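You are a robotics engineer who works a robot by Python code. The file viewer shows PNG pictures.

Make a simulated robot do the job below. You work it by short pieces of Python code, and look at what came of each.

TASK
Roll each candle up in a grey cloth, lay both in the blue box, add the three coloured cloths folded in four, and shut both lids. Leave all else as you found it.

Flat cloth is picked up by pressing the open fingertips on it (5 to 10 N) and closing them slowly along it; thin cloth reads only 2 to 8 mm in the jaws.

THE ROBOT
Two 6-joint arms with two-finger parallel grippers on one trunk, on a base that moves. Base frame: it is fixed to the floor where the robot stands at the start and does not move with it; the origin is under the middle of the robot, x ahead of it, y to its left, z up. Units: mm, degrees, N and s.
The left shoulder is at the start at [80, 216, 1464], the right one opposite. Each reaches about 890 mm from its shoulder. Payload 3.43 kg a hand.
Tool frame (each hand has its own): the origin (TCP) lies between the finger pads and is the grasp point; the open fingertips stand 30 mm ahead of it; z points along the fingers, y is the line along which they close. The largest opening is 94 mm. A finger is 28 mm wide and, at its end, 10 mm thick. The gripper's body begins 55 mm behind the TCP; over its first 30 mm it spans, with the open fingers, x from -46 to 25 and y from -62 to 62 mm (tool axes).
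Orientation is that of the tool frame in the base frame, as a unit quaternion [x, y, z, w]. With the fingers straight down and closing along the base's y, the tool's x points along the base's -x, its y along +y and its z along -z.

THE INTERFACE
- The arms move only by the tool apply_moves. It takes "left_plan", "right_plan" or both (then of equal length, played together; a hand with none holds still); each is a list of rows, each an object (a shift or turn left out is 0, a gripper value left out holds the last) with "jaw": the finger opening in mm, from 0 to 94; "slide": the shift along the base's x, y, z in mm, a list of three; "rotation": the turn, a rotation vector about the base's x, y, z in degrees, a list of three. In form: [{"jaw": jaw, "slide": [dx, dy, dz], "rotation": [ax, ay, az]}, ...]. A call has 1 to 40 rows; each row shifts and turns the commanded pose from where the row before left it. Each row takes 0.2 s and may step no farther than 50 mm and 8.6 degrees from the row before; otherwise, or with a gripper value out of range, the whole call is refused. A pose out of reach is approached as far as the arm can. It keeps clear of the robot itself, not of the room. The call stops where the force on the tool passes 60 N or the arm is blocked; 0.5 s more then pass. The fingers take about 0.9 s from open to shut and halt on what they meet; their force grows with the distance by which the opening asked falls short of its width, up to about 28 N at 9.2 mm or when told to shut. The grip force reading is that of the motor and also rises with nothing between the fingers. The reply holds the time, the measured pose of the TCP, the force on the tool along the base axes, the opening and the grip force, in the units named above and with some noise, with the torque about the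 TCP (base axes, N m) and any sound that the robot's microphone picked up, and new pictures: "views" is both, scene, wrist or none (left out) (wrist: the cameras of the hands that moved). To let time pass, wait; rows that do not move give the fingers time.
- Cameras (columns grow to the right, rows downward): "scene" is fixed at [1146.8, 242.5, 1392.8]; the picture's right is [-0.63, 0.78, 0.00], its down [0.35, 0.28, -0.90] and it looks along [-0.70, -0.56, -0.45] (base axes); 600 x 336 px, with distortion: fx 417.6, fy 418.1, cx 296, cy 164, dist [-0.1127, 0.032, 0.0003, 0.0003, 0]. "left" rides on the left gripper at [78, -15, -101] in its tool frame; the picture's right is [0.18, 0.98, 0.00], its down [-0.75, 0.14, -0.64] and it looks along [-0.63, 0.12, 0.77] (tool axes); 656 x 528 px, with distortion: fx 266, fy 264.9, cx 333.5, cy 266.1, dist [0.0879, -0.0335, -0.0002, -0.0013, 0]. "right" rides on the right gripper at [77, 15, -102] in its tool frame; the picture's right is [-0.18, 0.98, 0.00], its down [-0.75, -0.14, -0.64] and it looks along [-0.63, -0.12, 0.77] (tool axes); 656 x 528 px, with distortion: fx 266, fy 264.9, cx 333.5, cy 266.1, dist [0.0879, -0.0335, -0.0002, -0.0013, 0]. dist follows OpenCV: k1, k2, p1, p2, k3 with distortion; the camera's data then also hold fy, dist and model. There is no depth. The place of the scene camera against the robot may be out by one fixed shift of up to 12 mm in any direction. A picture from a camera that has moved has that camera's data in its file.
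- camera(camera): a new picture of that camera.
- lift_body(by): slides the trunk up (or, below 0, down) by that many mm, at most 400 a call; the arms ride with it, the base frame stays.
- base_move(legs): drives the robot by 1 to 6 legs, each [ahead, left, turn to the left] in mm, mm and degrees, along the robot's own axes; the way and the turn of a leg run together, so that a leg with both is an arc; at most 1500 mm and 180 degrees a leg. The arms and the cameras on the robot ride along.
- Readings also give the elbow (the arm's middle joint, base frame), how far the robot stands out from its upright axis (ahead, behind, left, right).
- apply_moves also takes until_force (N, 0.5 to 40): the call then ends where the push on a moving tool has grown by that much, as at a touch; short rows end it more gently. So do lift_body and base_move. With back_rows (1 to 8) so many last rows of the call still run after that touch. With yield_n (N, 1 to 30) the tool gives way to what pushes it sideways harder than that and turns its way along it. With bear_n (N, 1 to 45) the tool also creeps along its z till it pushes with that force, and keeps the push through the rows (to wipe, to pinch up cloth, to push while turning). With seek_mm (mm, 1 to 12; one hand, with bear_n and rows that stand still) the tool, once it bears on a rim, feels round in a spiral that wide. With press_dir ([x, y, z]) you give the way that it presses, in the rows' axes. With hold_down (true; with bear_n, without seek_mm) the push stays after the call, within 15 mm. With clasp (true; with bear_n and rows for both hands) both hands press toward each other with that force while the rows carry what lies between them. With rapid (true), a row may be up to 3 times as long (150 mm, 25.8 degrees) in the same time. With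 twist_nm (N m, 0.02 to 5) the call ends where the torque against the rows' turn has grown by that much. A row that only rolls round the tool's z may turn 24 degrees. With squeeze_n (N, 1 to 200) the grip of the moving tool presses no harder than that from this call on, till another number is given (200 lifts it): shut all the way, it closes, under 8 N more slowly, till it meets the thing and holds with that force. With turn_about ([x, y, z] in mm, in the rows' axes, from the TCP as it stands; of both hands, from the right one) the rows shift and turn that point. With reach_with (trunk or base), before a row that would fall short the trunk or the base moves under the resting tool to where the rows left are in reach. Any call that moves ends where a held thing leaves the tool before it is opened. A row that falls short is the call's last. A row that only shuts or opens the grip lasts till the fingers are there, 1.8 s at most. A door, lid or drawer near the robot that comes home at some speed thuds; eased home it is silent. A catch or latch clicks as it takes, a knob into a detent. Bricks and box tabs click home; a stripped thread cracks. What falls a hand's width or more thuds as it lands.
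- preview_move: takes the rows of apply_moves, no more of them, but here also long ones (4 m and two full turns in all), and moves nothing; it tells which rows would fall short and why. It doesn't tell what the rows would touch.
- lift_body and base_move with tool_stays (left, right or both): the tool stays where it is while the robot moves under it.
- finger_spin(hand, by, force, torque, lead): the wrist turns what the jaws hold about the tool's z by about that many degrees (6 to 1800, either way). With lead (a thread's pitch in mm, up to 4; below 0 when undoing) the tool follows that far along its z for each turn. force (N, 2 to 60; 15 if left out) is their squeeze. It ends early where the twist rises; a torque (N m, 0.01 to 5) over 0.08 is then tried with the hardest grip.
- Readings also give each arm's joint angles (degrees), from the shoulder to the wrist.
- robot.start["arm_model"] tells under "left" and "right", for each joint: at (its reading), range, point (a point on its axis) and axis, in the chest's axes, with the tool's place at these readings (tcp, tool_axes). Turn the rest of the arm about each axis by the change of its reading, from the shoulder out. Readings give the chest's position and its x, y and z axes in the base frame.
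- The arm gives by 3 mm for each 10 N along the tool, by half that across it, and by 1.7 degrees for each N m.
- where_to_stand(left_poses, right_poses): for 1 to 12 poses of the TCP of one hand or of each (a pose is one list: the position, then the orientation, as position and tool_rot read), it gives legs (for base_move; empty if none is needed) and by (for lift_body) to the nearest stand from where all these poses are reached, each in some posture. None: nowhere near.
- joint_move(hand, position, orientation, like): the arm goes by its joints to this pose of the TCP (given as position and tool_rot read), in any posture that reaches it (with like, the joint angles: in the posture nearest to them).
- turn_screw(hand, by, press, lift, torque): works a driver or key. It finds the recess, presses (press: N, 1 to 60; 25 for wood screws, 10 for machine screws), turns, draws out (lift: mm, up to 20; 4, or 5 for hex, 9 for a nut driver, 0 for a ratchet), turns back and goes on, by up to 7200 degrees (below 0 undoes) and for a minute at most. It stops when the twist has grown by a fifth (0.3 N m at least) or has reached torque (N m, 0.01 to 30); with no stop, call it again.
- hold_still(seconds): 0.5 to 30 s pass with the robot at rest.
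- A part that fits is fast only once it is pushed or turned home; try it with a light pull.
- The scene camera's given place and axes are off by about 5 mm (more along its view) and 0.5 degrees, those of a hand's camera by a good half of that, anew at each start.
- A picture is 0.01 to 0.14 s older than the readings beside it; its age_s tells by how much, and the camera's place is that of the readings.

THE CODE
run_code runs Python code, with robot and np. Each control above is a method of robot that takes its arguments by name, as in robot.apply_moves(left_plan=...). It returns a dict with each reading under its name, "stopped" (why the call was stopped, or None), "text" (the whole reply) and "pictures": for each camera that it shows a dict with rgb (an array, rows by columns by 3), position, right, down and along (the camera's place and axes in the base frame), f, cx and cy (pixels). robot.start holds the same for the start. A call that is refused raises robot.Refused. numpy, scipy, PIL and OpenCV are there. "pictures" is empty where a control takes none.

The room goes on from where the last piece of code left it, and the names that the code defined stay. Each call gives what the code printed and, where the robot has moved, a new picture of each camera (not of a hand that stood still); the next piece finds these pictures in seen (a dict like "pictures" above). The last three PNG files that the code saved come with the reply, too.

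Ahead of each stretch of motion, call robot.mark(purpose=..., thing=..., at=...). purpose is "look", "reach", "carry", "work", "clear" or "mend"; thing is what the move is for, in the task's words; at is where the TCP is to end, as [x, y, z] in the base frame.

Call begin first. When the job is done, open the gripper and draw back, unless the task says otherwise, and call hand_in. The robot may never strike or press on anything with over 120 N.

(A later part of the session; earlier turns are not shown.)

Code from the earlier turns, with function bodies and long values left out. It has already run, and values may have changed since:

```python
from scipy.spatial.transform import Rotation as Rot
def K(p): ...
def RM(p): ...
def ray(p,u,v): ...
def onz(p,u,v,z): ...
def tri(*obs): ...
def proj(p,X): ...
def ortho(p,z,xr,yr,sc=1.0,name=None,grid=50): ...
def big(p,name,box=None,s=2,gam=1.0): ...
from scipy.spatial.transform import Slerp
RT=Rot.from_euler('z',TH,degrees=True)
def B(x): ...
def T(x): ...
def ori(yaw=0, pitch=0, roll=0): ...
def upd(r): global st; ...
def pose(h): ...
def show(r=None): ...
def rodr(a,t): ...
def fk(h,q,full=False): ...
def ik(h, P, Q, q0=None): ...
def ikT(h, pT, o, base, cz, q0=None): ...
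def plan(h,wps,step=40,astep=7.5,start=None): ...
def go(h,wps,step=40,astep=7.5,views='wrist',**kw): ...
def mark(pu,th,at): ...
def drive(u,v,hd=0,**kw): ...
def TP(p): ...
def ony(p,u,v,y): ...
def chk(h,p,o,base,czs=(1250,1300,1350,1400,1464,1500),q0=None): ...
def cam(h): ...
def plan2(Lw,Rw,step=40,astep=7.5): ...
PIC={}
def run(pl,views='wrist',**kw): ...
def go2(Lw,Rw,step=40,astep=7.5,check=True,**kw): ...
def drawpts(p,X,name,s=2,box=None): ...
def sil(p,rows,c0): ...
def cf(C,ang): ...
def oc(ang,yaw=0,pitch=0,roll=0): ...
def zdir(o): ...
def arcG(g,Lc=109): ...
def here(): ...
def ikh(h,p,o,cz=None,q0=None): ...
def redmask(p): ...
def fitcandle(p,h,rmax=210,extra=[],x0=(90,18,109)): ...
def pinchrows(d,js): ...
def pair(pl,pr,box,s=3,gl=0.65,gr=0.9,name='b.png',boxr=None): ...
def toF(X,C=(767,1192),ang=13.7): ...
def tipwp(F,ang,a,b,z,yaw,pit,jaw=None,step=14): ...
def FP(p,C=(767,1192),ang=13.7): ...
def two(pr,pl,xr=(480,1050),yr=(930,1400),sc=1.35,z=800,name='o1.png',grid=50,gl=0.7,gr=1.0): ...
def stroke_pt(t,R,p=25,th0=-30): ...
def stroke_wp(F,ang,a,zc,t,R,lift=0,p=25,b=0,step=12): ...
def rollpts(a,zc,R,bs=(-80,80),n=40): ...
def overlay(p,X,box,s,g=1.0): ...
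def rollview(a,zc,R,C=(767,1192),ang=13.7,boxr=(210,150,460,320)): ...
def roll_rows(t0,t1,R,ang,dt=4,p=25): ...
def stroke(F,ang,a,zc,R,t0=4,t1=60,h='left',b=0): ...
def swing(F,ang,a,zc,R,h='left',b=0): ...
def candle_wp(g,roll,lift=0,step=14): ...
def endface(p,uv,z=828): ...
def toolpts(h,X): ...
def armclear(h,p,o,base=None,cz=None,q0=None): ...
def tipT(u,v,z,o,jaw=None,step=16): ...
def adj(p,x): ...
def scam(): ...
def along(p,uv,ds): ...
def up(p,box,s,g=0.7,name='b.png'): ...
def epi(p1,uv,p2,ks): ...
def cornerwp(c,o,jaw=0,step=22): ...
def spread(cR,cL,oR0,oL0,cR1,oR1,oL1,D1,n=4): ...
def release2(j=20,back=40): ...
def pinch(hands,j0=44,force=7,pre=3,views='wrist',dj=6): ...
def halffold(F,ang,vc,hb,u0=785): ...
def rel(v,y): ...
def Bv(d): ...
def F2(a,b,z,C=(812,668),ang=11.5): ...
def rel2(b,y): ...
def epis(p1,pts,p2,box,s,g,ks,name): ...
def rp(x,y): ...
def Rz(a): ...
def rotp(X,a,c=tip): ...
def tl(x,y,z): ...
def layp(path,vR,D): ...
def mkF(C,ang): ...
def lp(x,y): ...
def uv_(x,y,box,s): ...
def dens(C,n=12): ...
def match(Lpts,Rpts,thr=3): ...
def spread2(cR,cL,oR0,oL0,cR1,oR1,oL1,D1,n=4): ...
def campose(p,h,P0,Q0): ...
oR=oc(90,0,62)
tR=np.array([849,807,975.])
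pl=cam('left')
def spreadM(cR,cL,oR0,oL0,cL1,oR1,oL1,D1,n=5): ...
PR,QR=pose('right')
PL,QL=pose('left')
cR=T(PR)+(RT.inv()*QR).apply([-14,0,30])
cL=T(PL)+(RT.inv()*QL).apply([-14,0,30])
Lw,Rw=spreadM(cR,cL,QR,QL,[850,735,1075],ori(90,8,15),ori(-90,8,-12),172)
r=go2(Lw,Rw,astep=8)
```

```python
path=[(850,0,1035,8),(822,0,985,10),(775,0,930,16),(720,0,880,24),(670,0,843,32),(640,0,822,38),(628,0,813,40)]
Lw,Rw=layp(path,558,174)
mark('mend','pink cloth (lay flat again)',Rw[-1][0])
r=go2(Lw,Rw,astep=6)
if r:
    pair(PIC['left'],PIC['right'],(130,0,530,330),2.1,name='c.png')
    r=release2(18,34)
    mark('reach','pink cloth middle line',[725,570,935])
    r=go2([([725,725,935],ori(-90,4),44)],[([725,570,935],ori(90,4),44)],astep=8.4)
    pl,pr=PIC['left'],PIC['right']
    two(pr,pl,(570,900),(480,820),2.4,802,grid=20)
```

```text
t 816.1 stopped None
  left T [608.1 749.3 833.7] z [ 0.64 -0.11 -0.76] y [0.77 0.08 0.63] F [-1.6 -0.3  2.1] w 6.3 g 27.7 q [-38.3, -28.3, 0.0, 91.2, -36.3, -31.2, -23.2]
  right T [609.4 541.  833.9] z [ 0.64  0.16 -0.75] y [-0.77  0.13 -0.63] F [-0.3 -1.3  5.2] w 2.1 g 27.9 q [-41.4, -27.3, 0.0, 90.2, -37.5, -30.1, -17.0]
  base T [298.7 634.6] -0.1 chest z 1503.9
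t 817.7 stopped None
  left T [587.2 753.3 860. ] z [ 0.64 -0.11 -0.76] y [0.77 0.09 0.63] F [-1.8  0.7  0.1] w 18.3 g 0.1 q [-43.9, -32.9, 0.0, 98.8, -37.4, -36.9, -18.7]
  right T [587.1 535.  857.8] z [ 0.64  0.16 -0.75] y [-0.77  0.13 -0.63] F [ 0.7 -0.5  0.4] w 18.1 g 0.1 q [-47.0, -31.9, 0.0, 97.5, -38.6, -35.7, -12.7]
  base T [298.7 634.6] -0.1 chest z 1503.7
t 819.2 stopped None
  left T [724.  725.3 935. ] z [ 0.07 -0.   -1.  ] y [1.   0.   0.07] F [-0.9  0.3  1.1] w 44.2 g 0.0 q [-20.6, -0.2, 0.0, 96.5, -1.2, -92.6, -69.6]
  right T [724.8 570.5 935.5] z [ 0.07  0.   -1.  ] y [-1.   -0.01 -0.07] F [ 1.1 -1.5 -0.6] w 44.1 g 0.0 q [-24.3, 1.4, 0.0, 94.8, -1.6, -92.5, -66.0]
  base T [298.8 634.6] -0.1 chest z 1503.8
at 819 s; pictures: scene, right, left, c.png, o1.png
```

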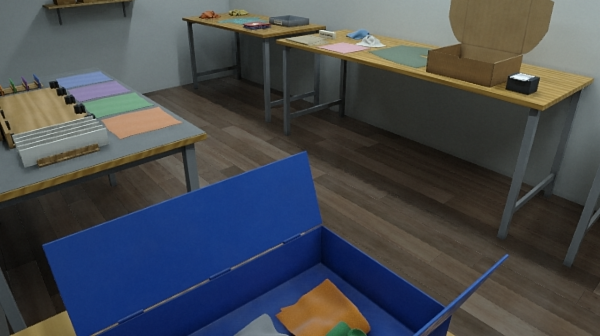

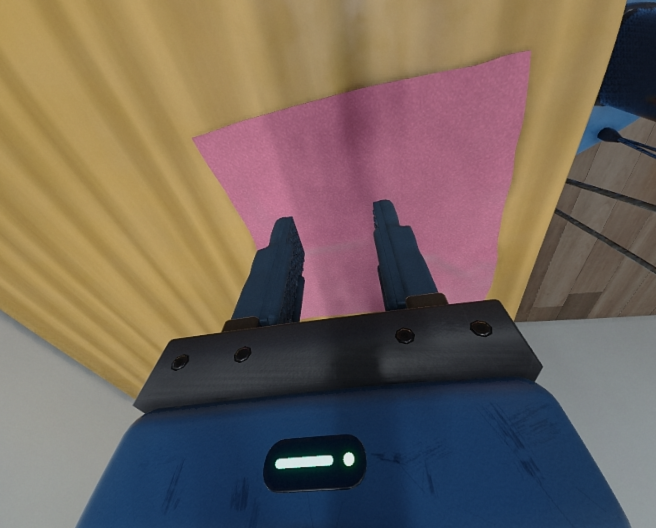

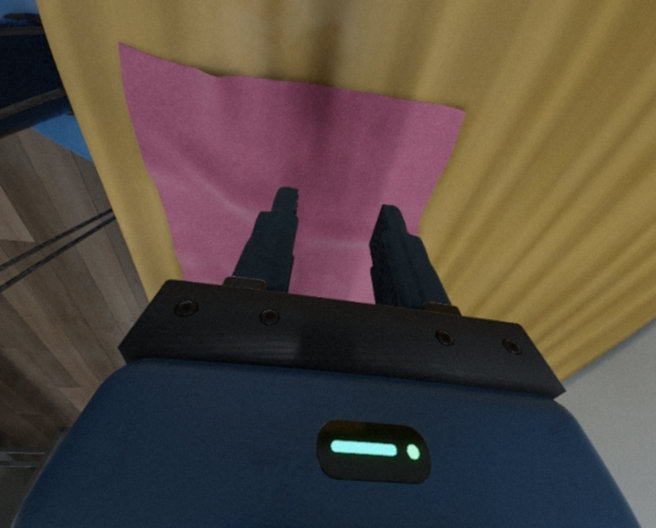

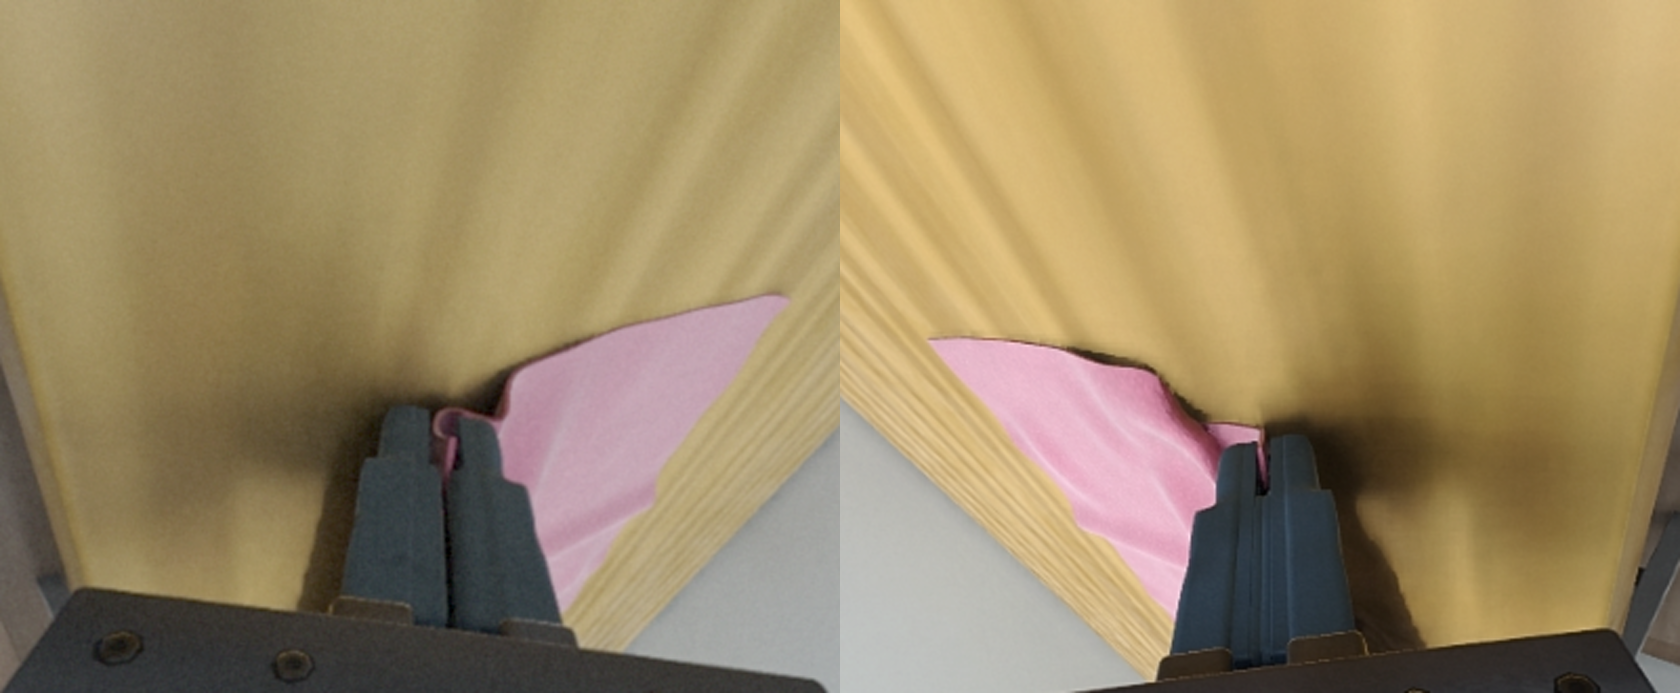

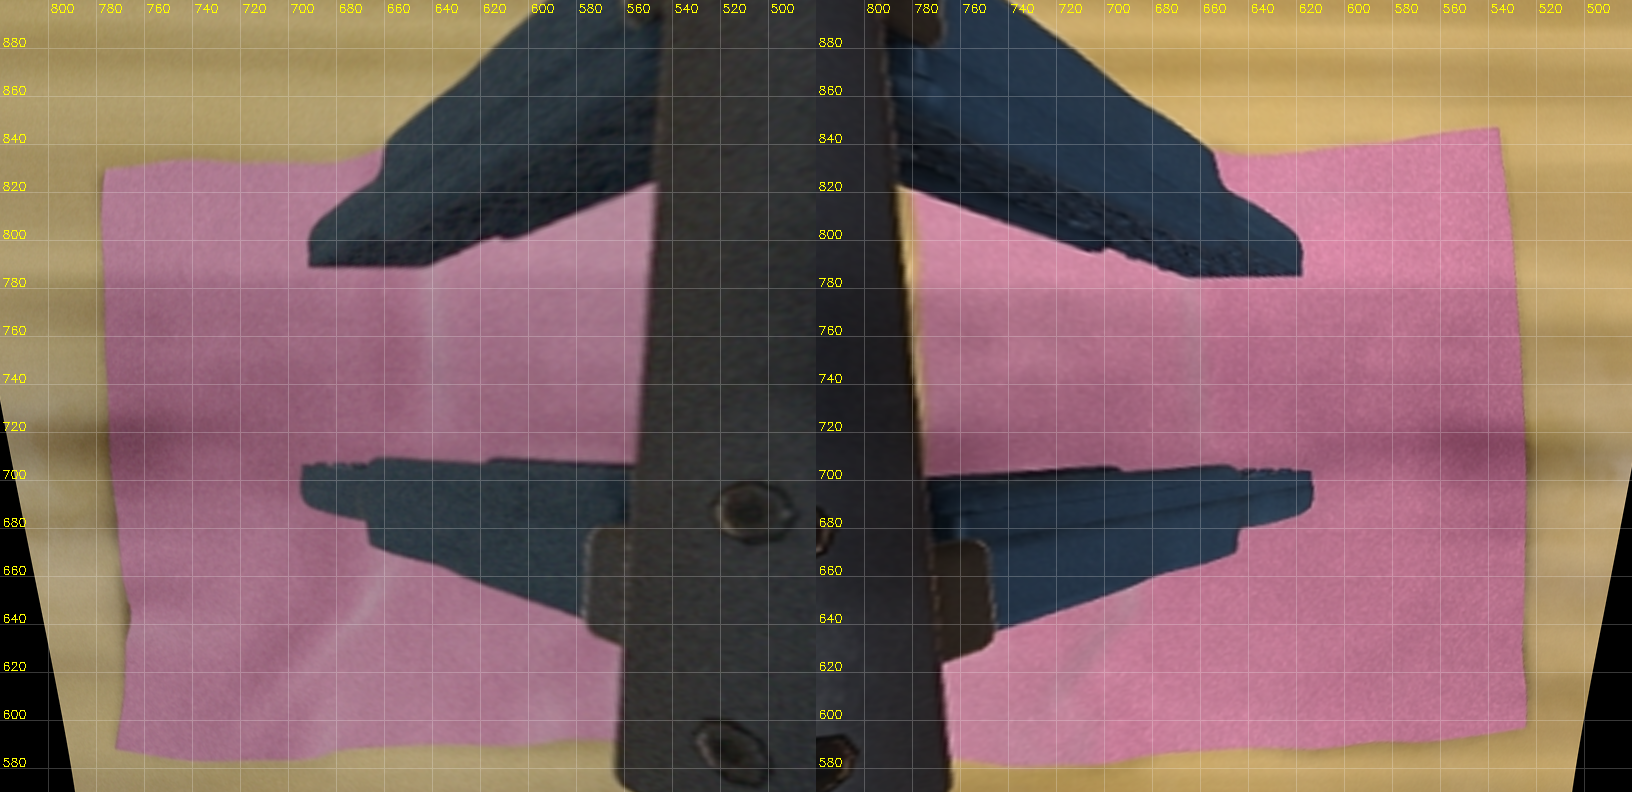

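```python
ang=3.1
F=mkF(np.array([714.5,650.]),ang)
mark('reach','pink cloth middle line',F(0,-68,834))
r=go2([(F(0,68,860),oc(ang,-90),44,35),(F(0,68,834.5),oc(ang,-90),44,14)],[(F(0,-68,860),oc(ang,90),44,35),(F(0,-68,834.5),oc(ang,90),44,14)],views='none')
mark('work','pink cloth (pinch up the middle line)',F(0,-68,832))
r=pinch(['left','right'],44,7)
pair(PIC['left'],PIC['right'],(60,0,620,330),1.55)
```

```text
t 820.7 stopped None
  left T [711.4 717.5 834.2] z [ 0.  0. -1.] y [1.   0.05 0.  ] F [-0.1 -0.3  1.6] w 44.2 g 0.1 q [-21.9, 3.1, 0.0, 74.4, -0.1, -77.4, -65.5]
  right T [718.8 581.6 833.1] z [ 0. -0. -1.] y [-1.   -0.05 -0.  ] F [-0.4 -1.6  0.4] w 44.1 g 0.0 q [-25.4, 6.3, 0.0, 70.4, -0.1, -76.6, -67.2]
  base T [298.7 634.6] -0.1 chest z 1503.8
t 829.4 stopped None
  left T [710.8 717.  831.5] z [ 0.  0. -1.] y [1.   0.05 0.  ] F [-0.   1.1  6.8] w 2.2 g 27.7 q [-22.0, 3.4, 0.0, 73.5, -0.1, -76.9, -65.0]
  right T [717.8 582.3 831.5] z [ 0.01  0.   -1.  ] y [-1.   -0.05 -0.01] F [-1.2 -2.3 10.1] w 2.2 g 14.1 q [-25.5, 6.3, 0.0, 69.9, -0.1, -76.0, -67.2]
  base T [298.7 634.6] -0.1 chest z 1503.8
at 829 s; pictures: scene, right, left, b.png
```

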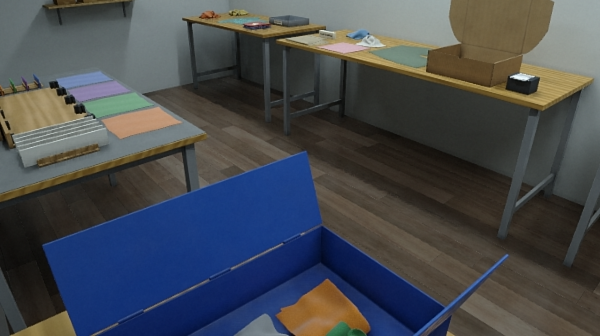

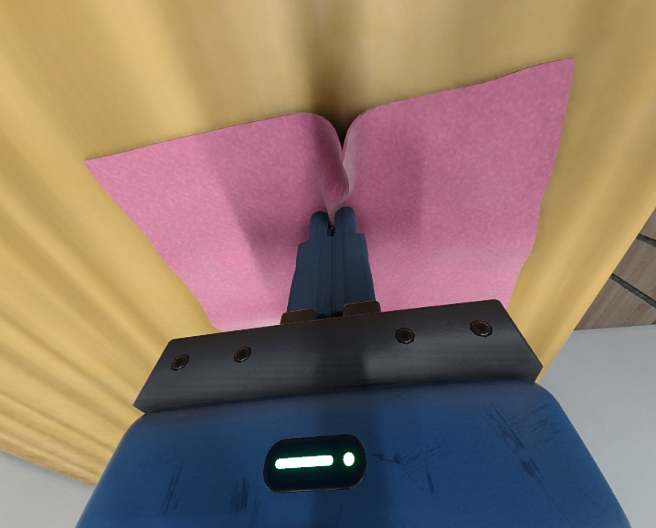

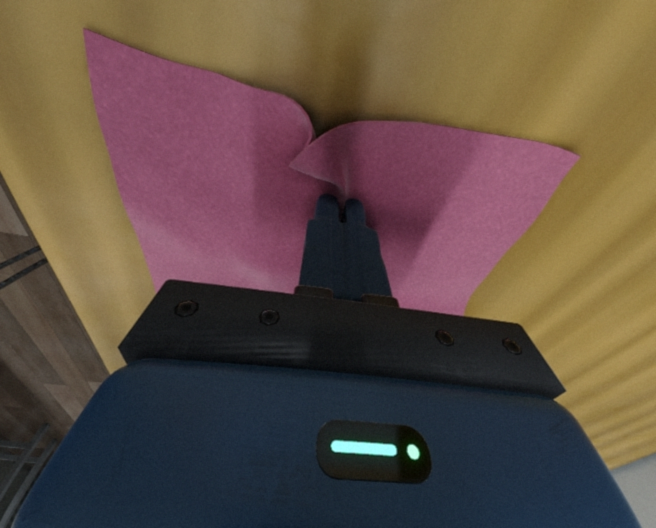

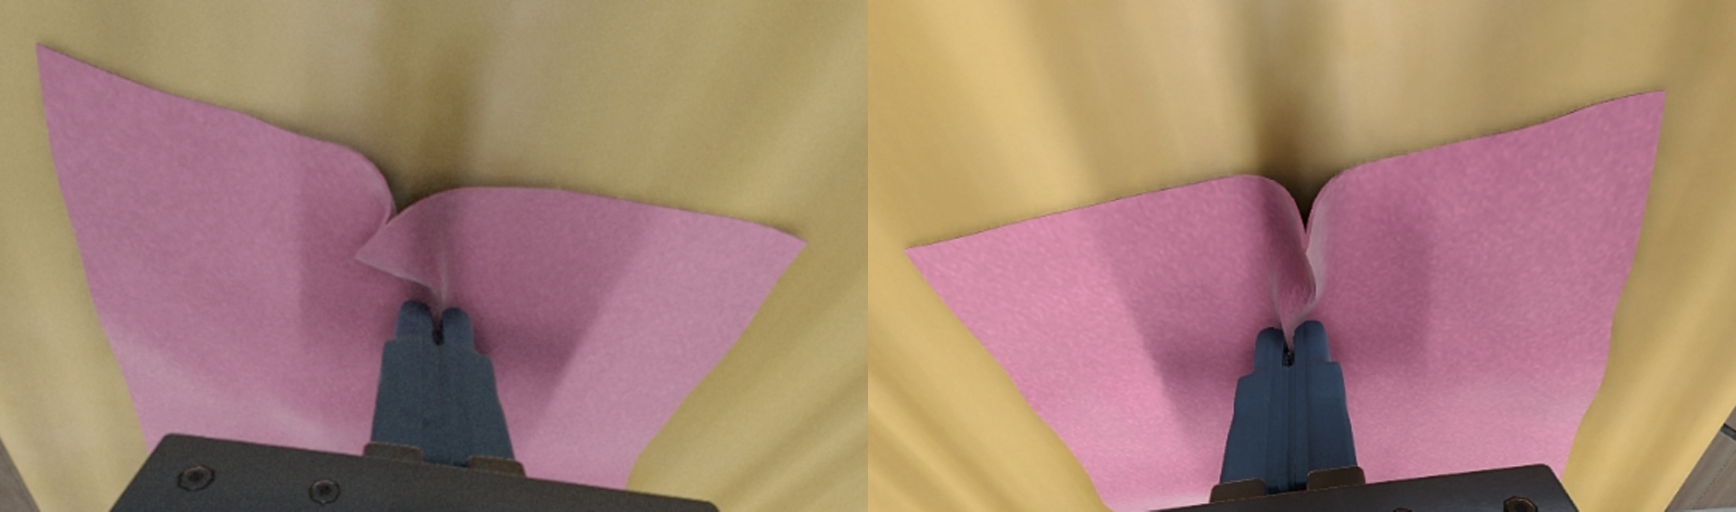

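```python
r=halffold(F,ang,640,68,u0=795)
if r: pair(PIC['left'],PIC['right'],(100,0,560,330),1.9)
```

```text
t 831.8 stopped None
  left T [794.9 708.2 962.3] z [ 0.  0. -1.] y [ 1. -0.  0.] F [-0.2 -0.4  1.6] w 2.2 g 28.1 q [-19.0, 13.6, 0.0, 84.3, -0.2, -97.8, -71.1]
  right T [794.6 571.8 962.3] z [-0.  0. -1.] y [-1.  0.  0.] F [ 0.6 -1.8  1.1] w 2.2 g 15.0 q [-19.9, 14.1, 0.0, 83.6, 0.1, -97.9, -69.9]
  base T [298.8 634.6] -0.1 chest z 1503.8
t 836.7 stopped None
  left T [640.  707.6 839.9] z [ 0.64 -0.01 -0.77] y [ 0.77 -0.    0.64] F [-2.1  0.8 -0.1] w 2.2 g 28.5 q [-47.3, -19.7, 0.0, 87.7, -40.6, -45.8, -19.8]
  right T [640.6 572.  840.2] z [ 0.64 -0.   -0.77] y [-0.77  0.   -0.64] F [ 0.7 -1.9  1.2] w 2.2 g 14.5 q [-49.3, -18.5, 0.0, 87.0, -41.1, -48.2, -17.7]
  base T [298.7 634.6] -0.1 chest z 1503.8
at 837 s; pictures: scene, right, left, c.png, b.png
```

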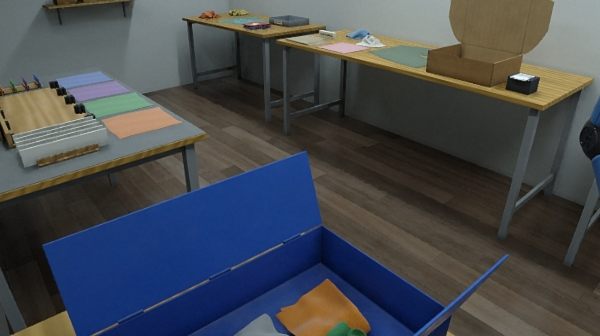

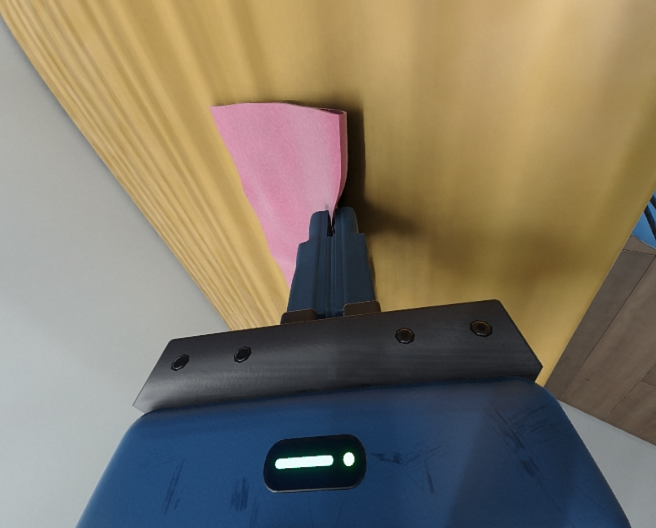

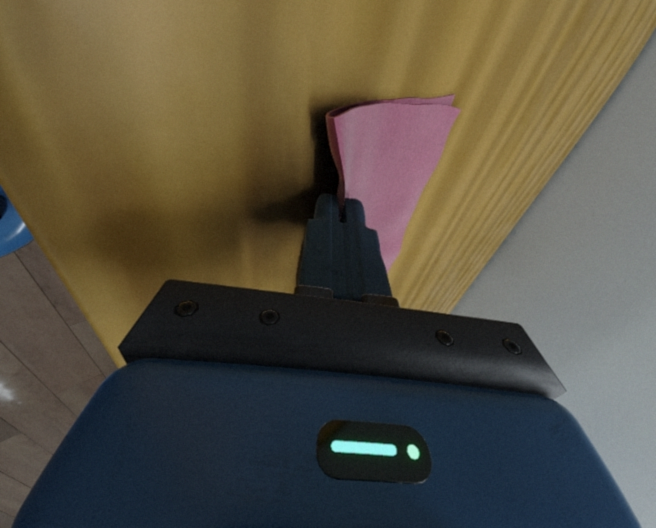

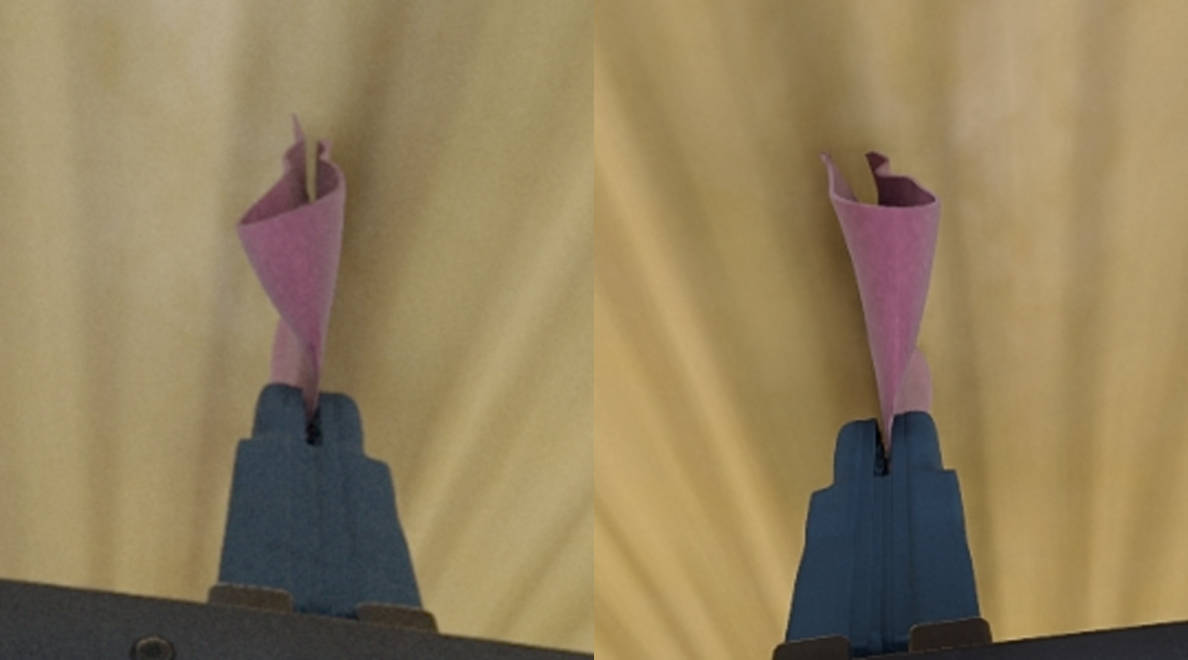

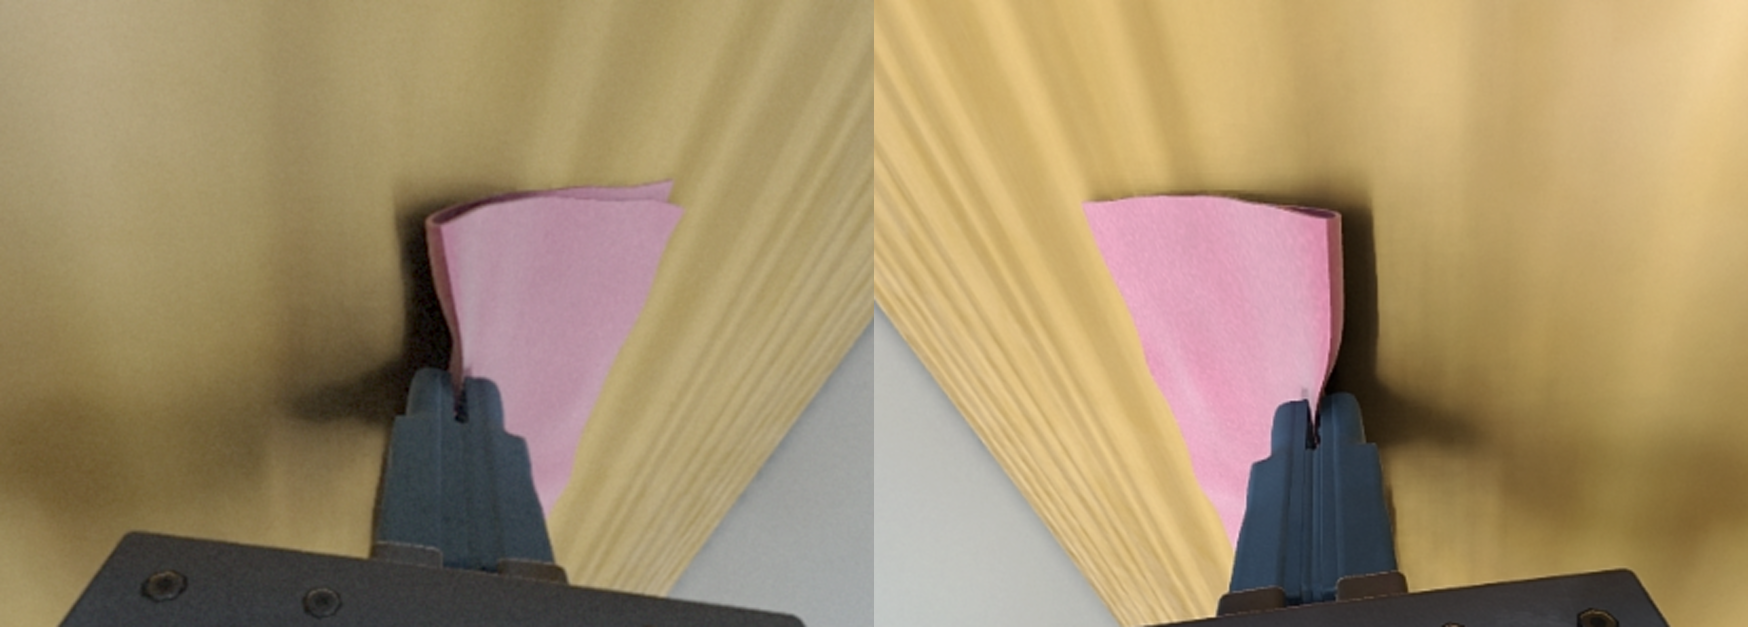

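```python
r=release2(18,38)
mark('reach','pink cloth strip middle',[712,646,930])
r=go2([([640,770,905],oc(-90,10,15),30),([700,830,930],oc(-90,0,32),60)],[([640,580,910],ori(60,22),40),([712,646,935],ori(0,0),66)],astep=8.4)
if r:
    pl,pr=PIC['left'],PIC['right']
    two(pr,pl,(600,820),(490,800),2.8,806,grid=20)
```

```text
t 838.5 stopped None
  left T [616.  708.2 869.2] z [ 0.64 -0.01 -0.77] y [ 0.77 -0.    0.64] F [-1.   1.7  0.7] w 18.1 g 0.0 q [-52.9, -24.1, 0.0, 96.5, -39.6, -52.6, -18.4]
  right T [616.3 571.4 868.8] z [ 0.64 -0.   -0.77] y [-0.77  0.   -0.64] F [ 0.2 -1.3  1.1] w 18.3 g 0.0 q [-54.9, -22.8, 0.0, 95.6, -40.0, -54.9, -16.4]
  base T [298.7 634.6] -0.1 chest z 1503.7
t 841.9 stopped None
  left T [700.2 830.3 929.4] z [ 0.   -0.53 -0.85] y [1. 0. 0.] F [0.1 0.2 1.4] w 60.1 g 0.1 q [15.2, -3.3, 0.0, 93.5, 31.0, -97.9, -103.0]
  right T [712.8 647.2 934.9] z [ 0. -0. -1.] y [-0.  1. -0.] F [-0.4 -0.2  0.8] w 66.3 g 0.0 q [-34.2, 7.7, 0.0, 87.2, -0.1, -95.0, 34.1]
  base T [298.8 634.6] -0.1 chest z 1503.8
at 842 s; pictures: scene, right, left, o1.png
```

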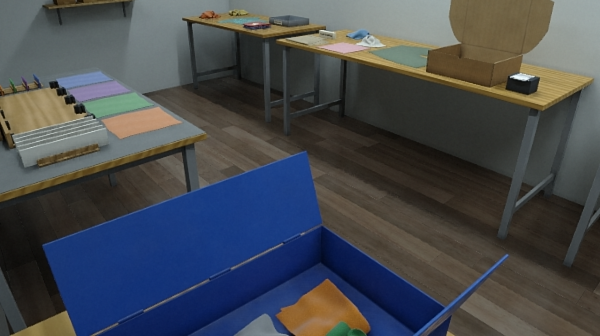

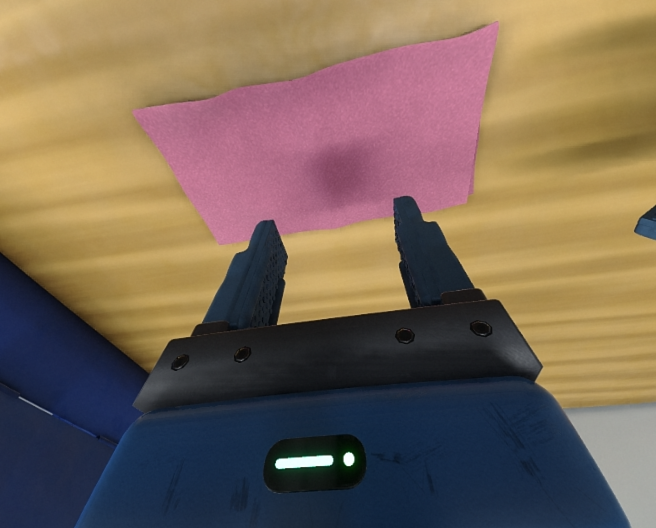

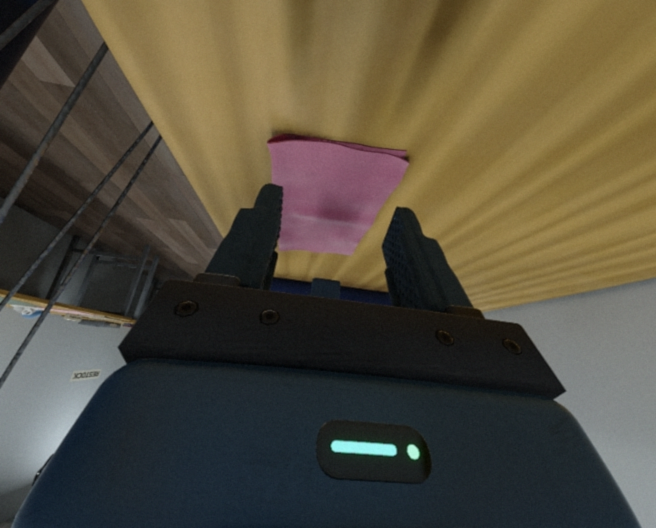

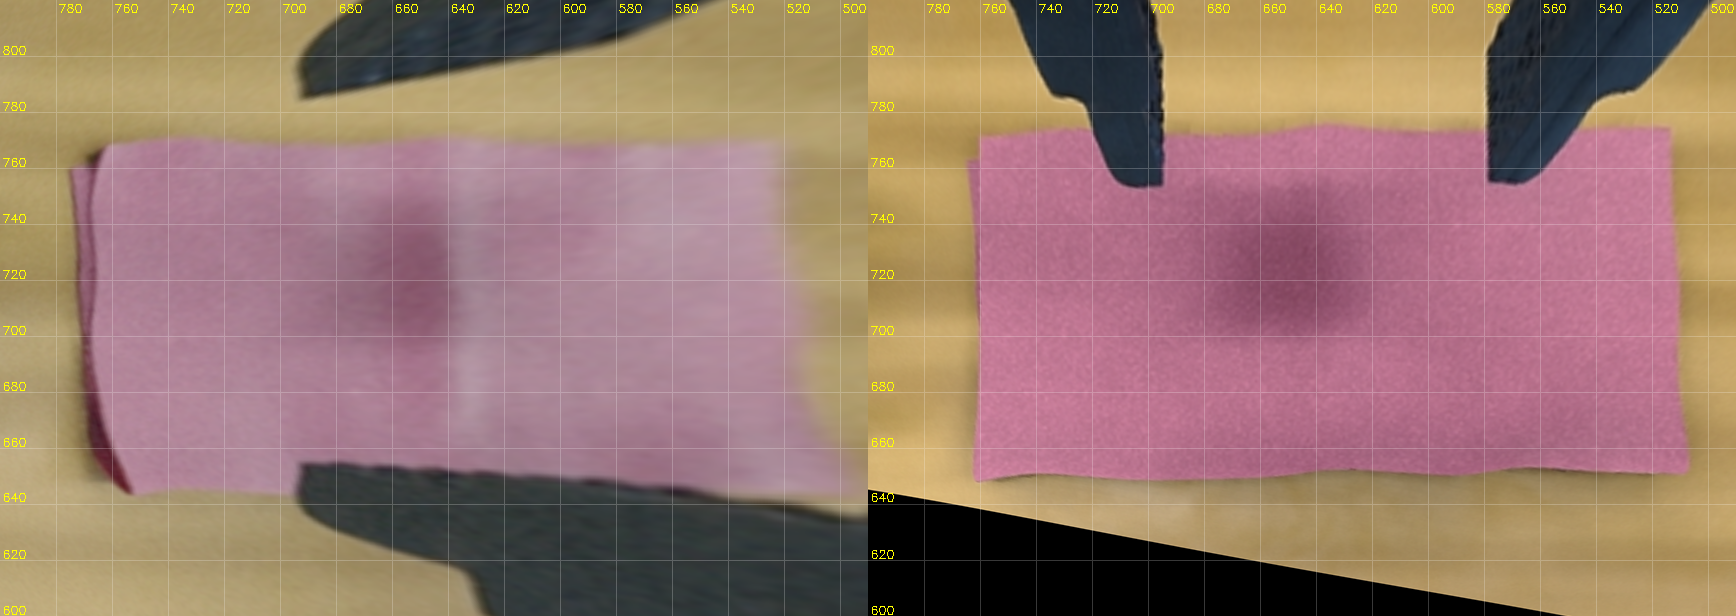

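```python
mark('reach','pink cloth strip middle',[710,647.5,836])
r=go2([([705,835,895],oc(-90,0,42),60,20)],[([710,647.5,862],ori(0,0),66,35),([710,647.5,836],ori(0,0),66,13)],views='none')
mark('work','pink cloth (pinch up the strip)',[710,647.5,833])
r=pinch(['right'],66,9)
pl=cam('left');pr=PIC['right'];PPIN=pr
pair(pl,pr,(60,0,620,330),1.55)
up(pr,(270,90,400,330),4.5,0.9,'r.png')
```

```text
t 843.4 stopped None
  left T [705.  834.8 894.8] z [-0.   -0.67 -0.74] y [ 1. -0. -0.] F [-1.4  0.2  3.1] w 60.1 g 0.1 q [20.2, 1.2, 0.0, 78.2, 38.9, -95.4, -112.0]
  right T [710.  647.6 836.3] z [ 0. -0. -1.] y [-0.01  1.   -0.  ] F [ 0.  -0.7  1.1] w 66.3 g 0.1 q [-34.5, 10.8, 0.0, 65.2, -0.2, -76.0, 34.3]
  base T [298.7 634.6] -0.1 chest z 1503.8
t 847.7 stopped None
  left T [704.4 834.5 895.2] z [-0.   -0.67 -0.75] y [ 1. -0. -0.] F [-1.1  0.1  3.7] w 60.1 g 0.1 q [20.1, 1.2, 0.0, 78.3, 38.9, -95.4, -112.0]
  right T [710.3 647.9 832.2] z [ 0. -0. -1.] y [ 0.  1. -0.] F [ 0.7 -3.9  9.4] w 10.9 g 28.2 q [-34.5, 11.3, 0.0, 63.6, -0.2, -75.0, 34.9]
  base T [298.7 634.6] -0.1 chest z 1503.8
at 848 s; pictures: scene, right, left, b.png, r.png
```

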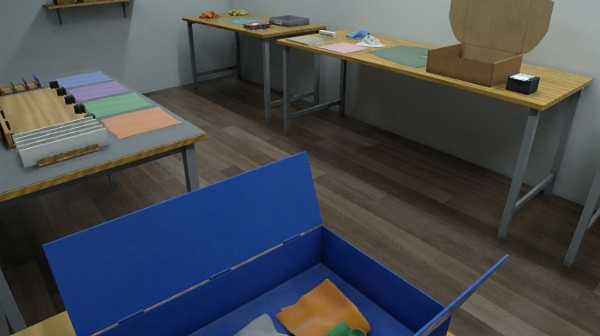

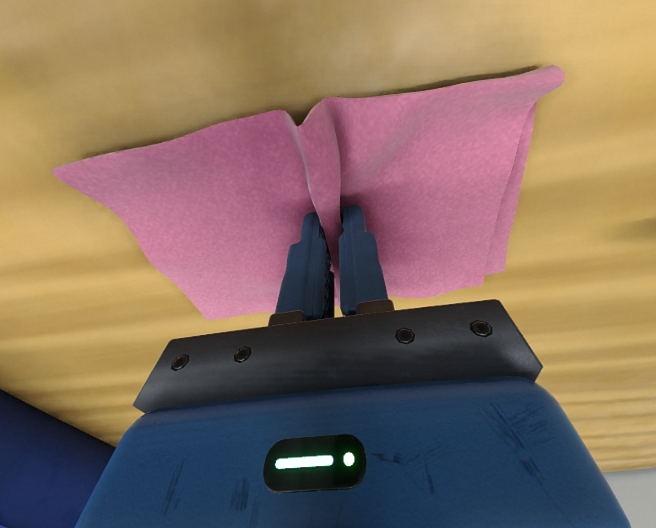

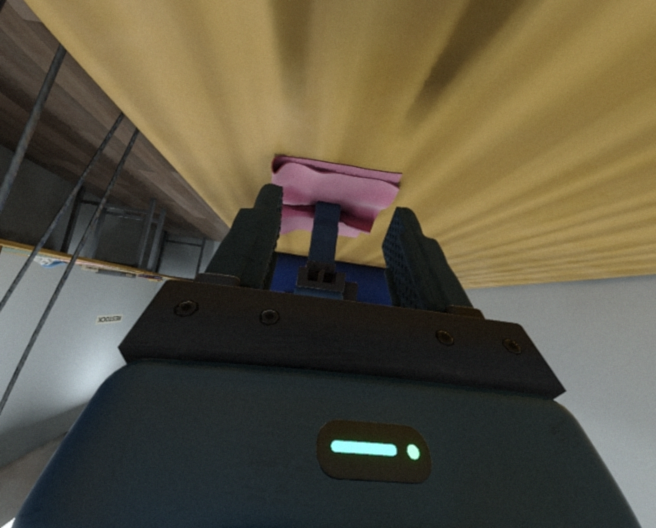

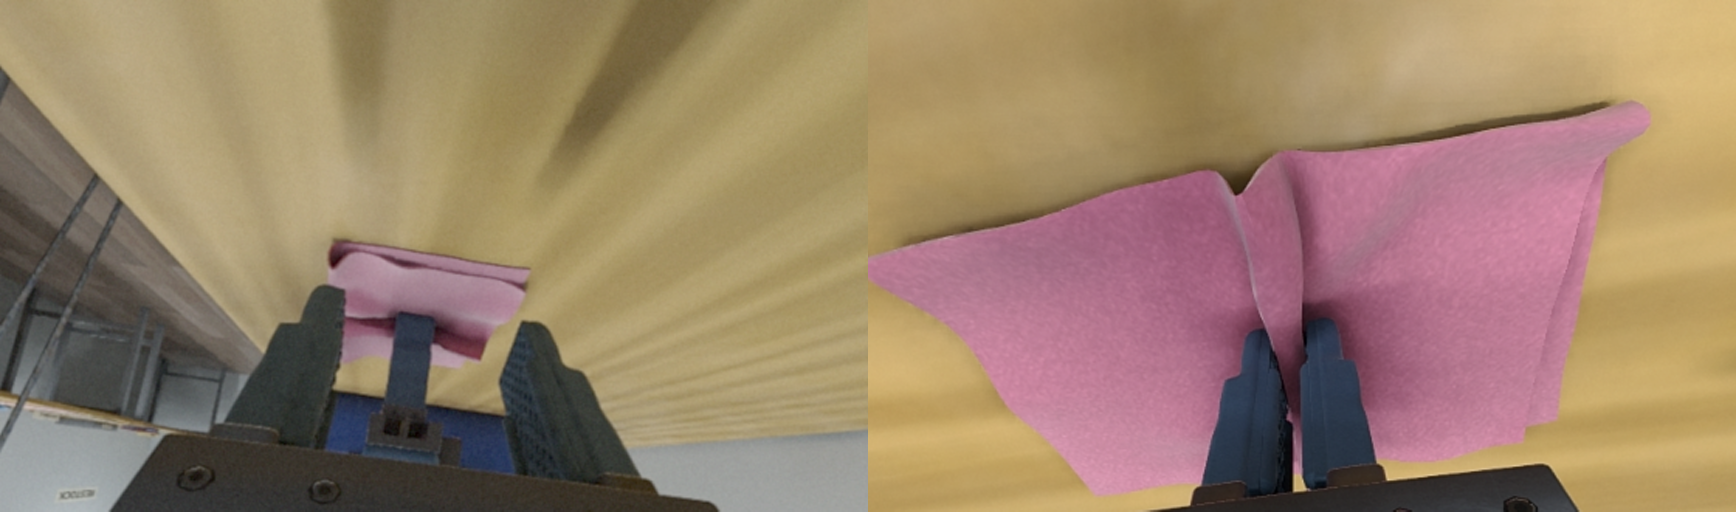

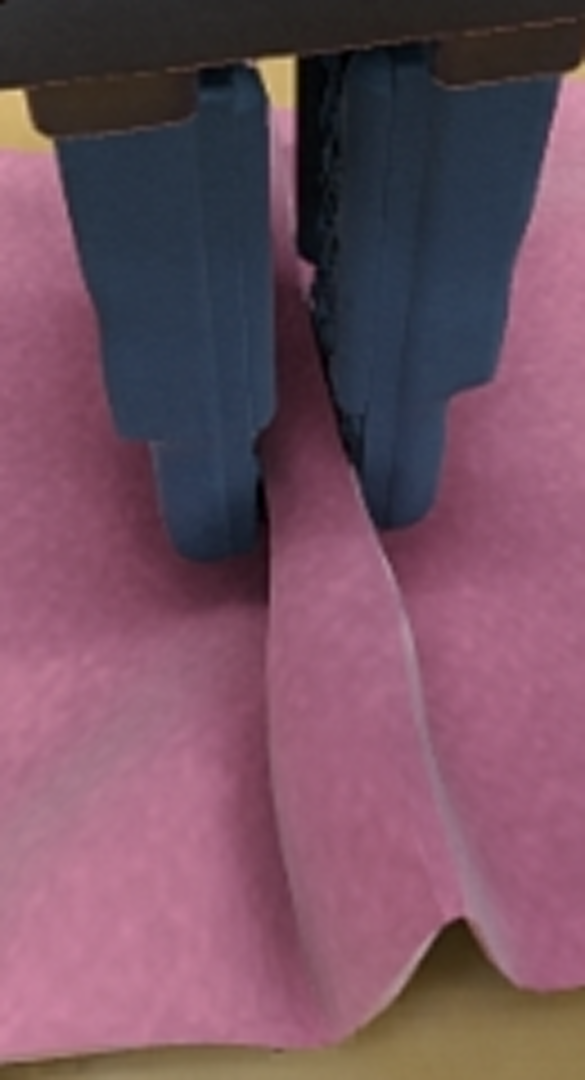

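```python
mark('work','pink cloth (seat the pinch)',[710,648,832])
rows=[dict(jaw=j,slide=[0,0,0]) for j in (26,26,0,0,0)]
r=run({'right_plan':rows},bear_n=8)
pr=PIC['right']
up(pr,(270,90,400,330),4.5,0.9,'r.png')
```

```text
t 849.9 stopped None
  left T [704.5 834.8 895.1] z [-0.   -0.67 -0.75] y [ 1. -0. -0.] F [-1.3 -0.2  3.6] w 60.1 g 0.1 q [20.1, 1.2, 0.0, 78.3, 38.9, -95.4, -112.0]
  right T [710.7 648.3 832.2] z [-0.  0. -1.] y [-0.  1.  0.] F [-0.9 -2.3  7.9] w 12.2 g 26.5 q [-34.4, 11.2, 0.0, 63.7, 0.1, -74.8, 34.4]
  base T [298.7 634.6] -0.1 chest z 1503.8
at 850 s; pictures: scene, r.png
```

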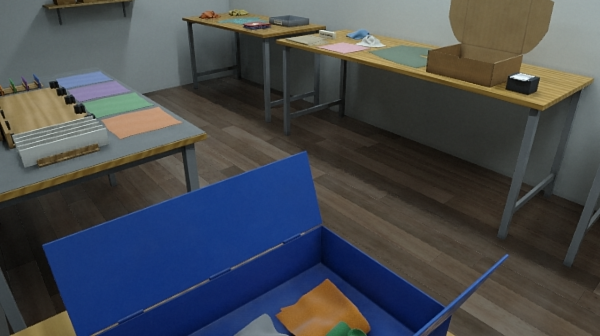

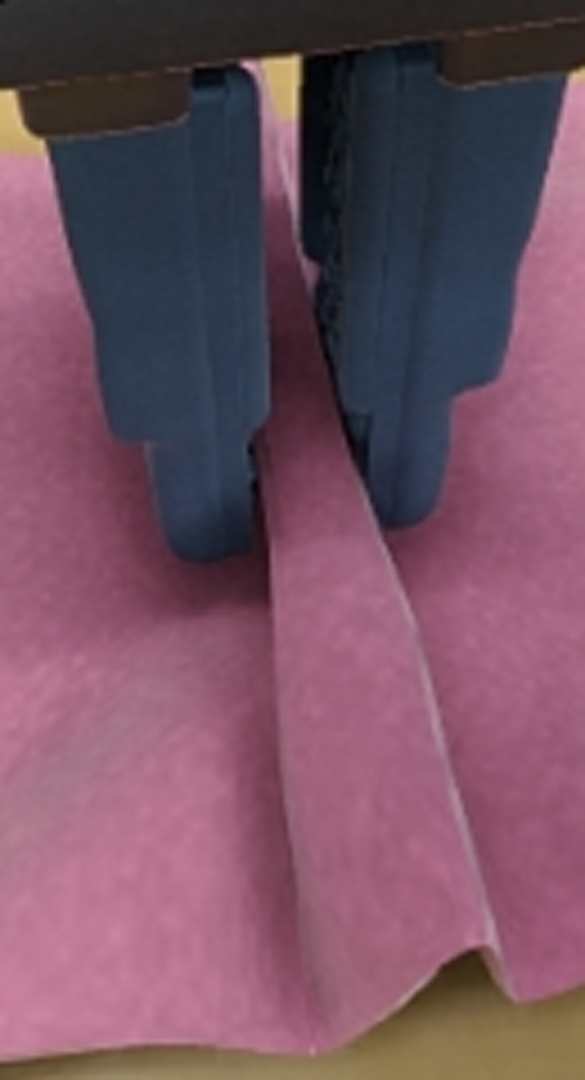

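```python
o=ori(0,0,18)
Rw=[tipT(710.5,648,804.5,ori(0,0,6),20),tipT(710.5,648,807,ori(0,0,12),20),tipT(710.5,648,808.5,o,20),tipT(710.5,648,808,o,0),tipT(710.5,648,807,o,0),tipT(710.5,648,807,o,0),tipT(710.5,648,807,o,0)]
r=go2(None,Rw)
pr=PIC['right'];pl=cam('left')
up(pr,(270,90,400,330),4.5,0.9,'r.png')
pair(pl,pr,(60,0,620,330),1.55)
```

```text
t 852.6 stopped None
  left T [704.3 834.8 895.2] z [-0.   -0.67 -0.75] y [ 1. -0. -0.] F [-0.8  0.   2.9] w 60.1 g 0.0 q [20.1, 1.2, 0.0, 78.2, 38.9, -95.4, -112.0]
  right T [709.5 637.1 835.3] z [ 0.    0.31 -0.95] y [-0.    0.95  0.31] F [-1.1 -0.7  8.7] w 10.3 g 27.1 q [-24.9, 5.0, 0.0, 70.4, 17.3, -68.5, 19.5]
  base T [298.7 634.6] -0.1 chest z 1503.8
at 853 s; pictures: scene, right, r.png, b.png
```

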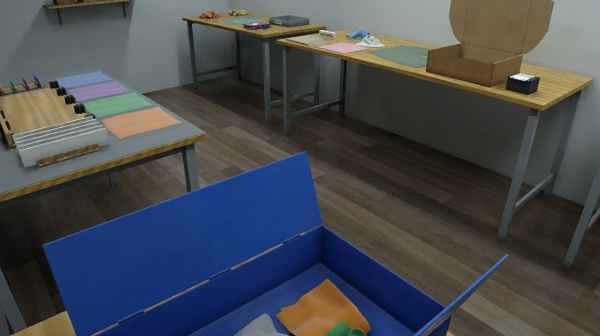

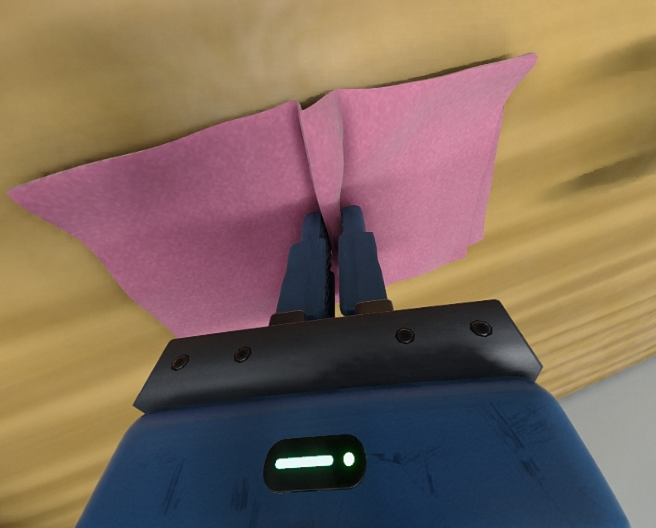

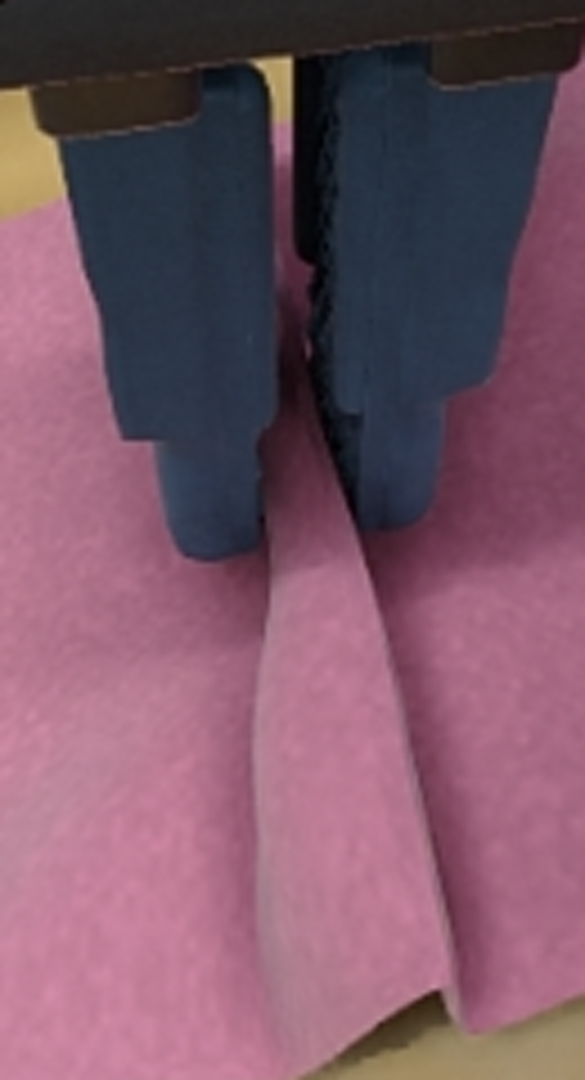

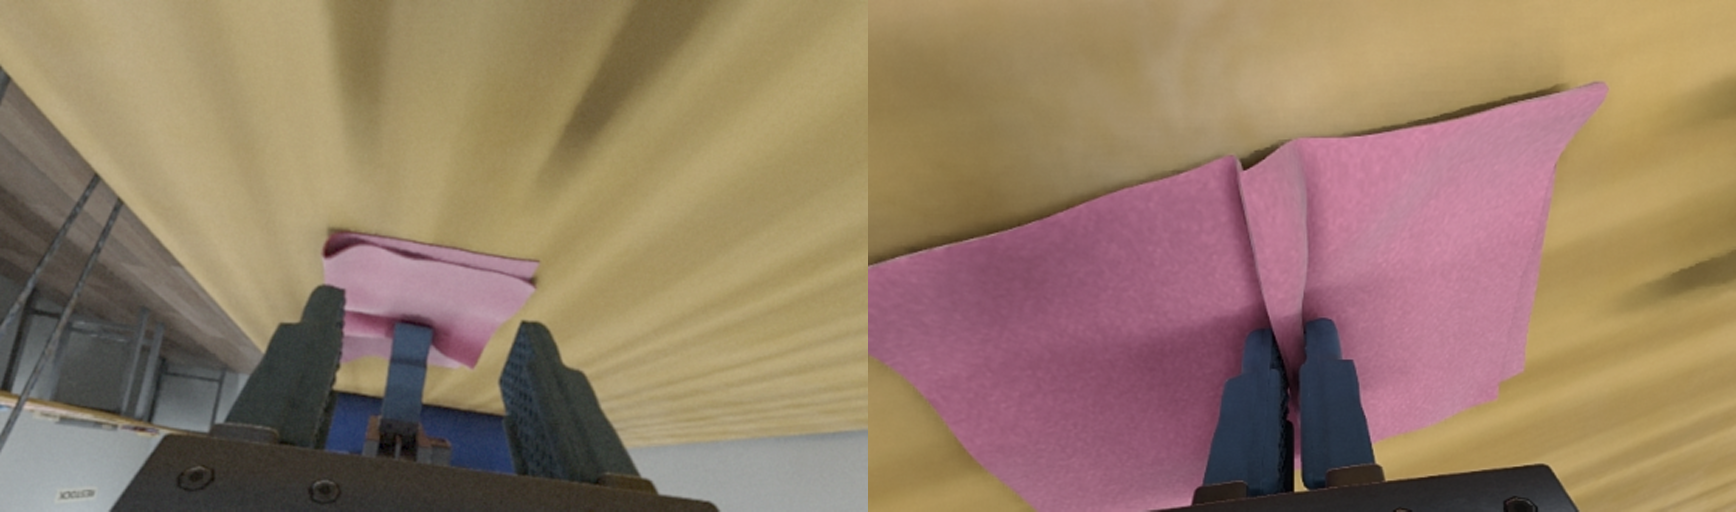

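```python
mark('mend','pink cloth (let the ridge go, take the fold near the end)',[605,735,880])
og=ori(90,40)
Rw=[tipT(710.5,648,807,ori(0,0,12),30),tipT(710.5,648,805,ori(0,0,5),46),tipT(710.5,648,804,ori(0,0,0),52),tipT(710,648,835,ori(0,0,0),52,16),([665,690,895],ori(45,20),40),(np.array([660,738,818.])-(30+55)*zdir(og),og,34)]
Lw=[(None,None,60)]*4+[([690,900,925],oc(-90,0,52),60),([680,930,925],oc(-90,0,56),60)]
r=go2(Lw,Rw,astep=8.4)
if r:
    pl,pr=PIC['left'],PIC['right']
    pair(pl,pr,(130,0,530,330),2.1)
```

```text
PREVIEW: right hand would fall short: row 14, 15, 16, 17 (row 14: the arm would meet the robot's body; short by 10.0 mm and 6.0 degrees; no clear posture reaches the last pose from here; it does with the base -71.0 mm ahead and 71.0 to the left; it does with the tool turned by [20.0, 17.0, 14.0] degrees about the base axes; with reach_with the robot looks for a place from which the rows are in reach)
at 853 s; pictures: scene
```

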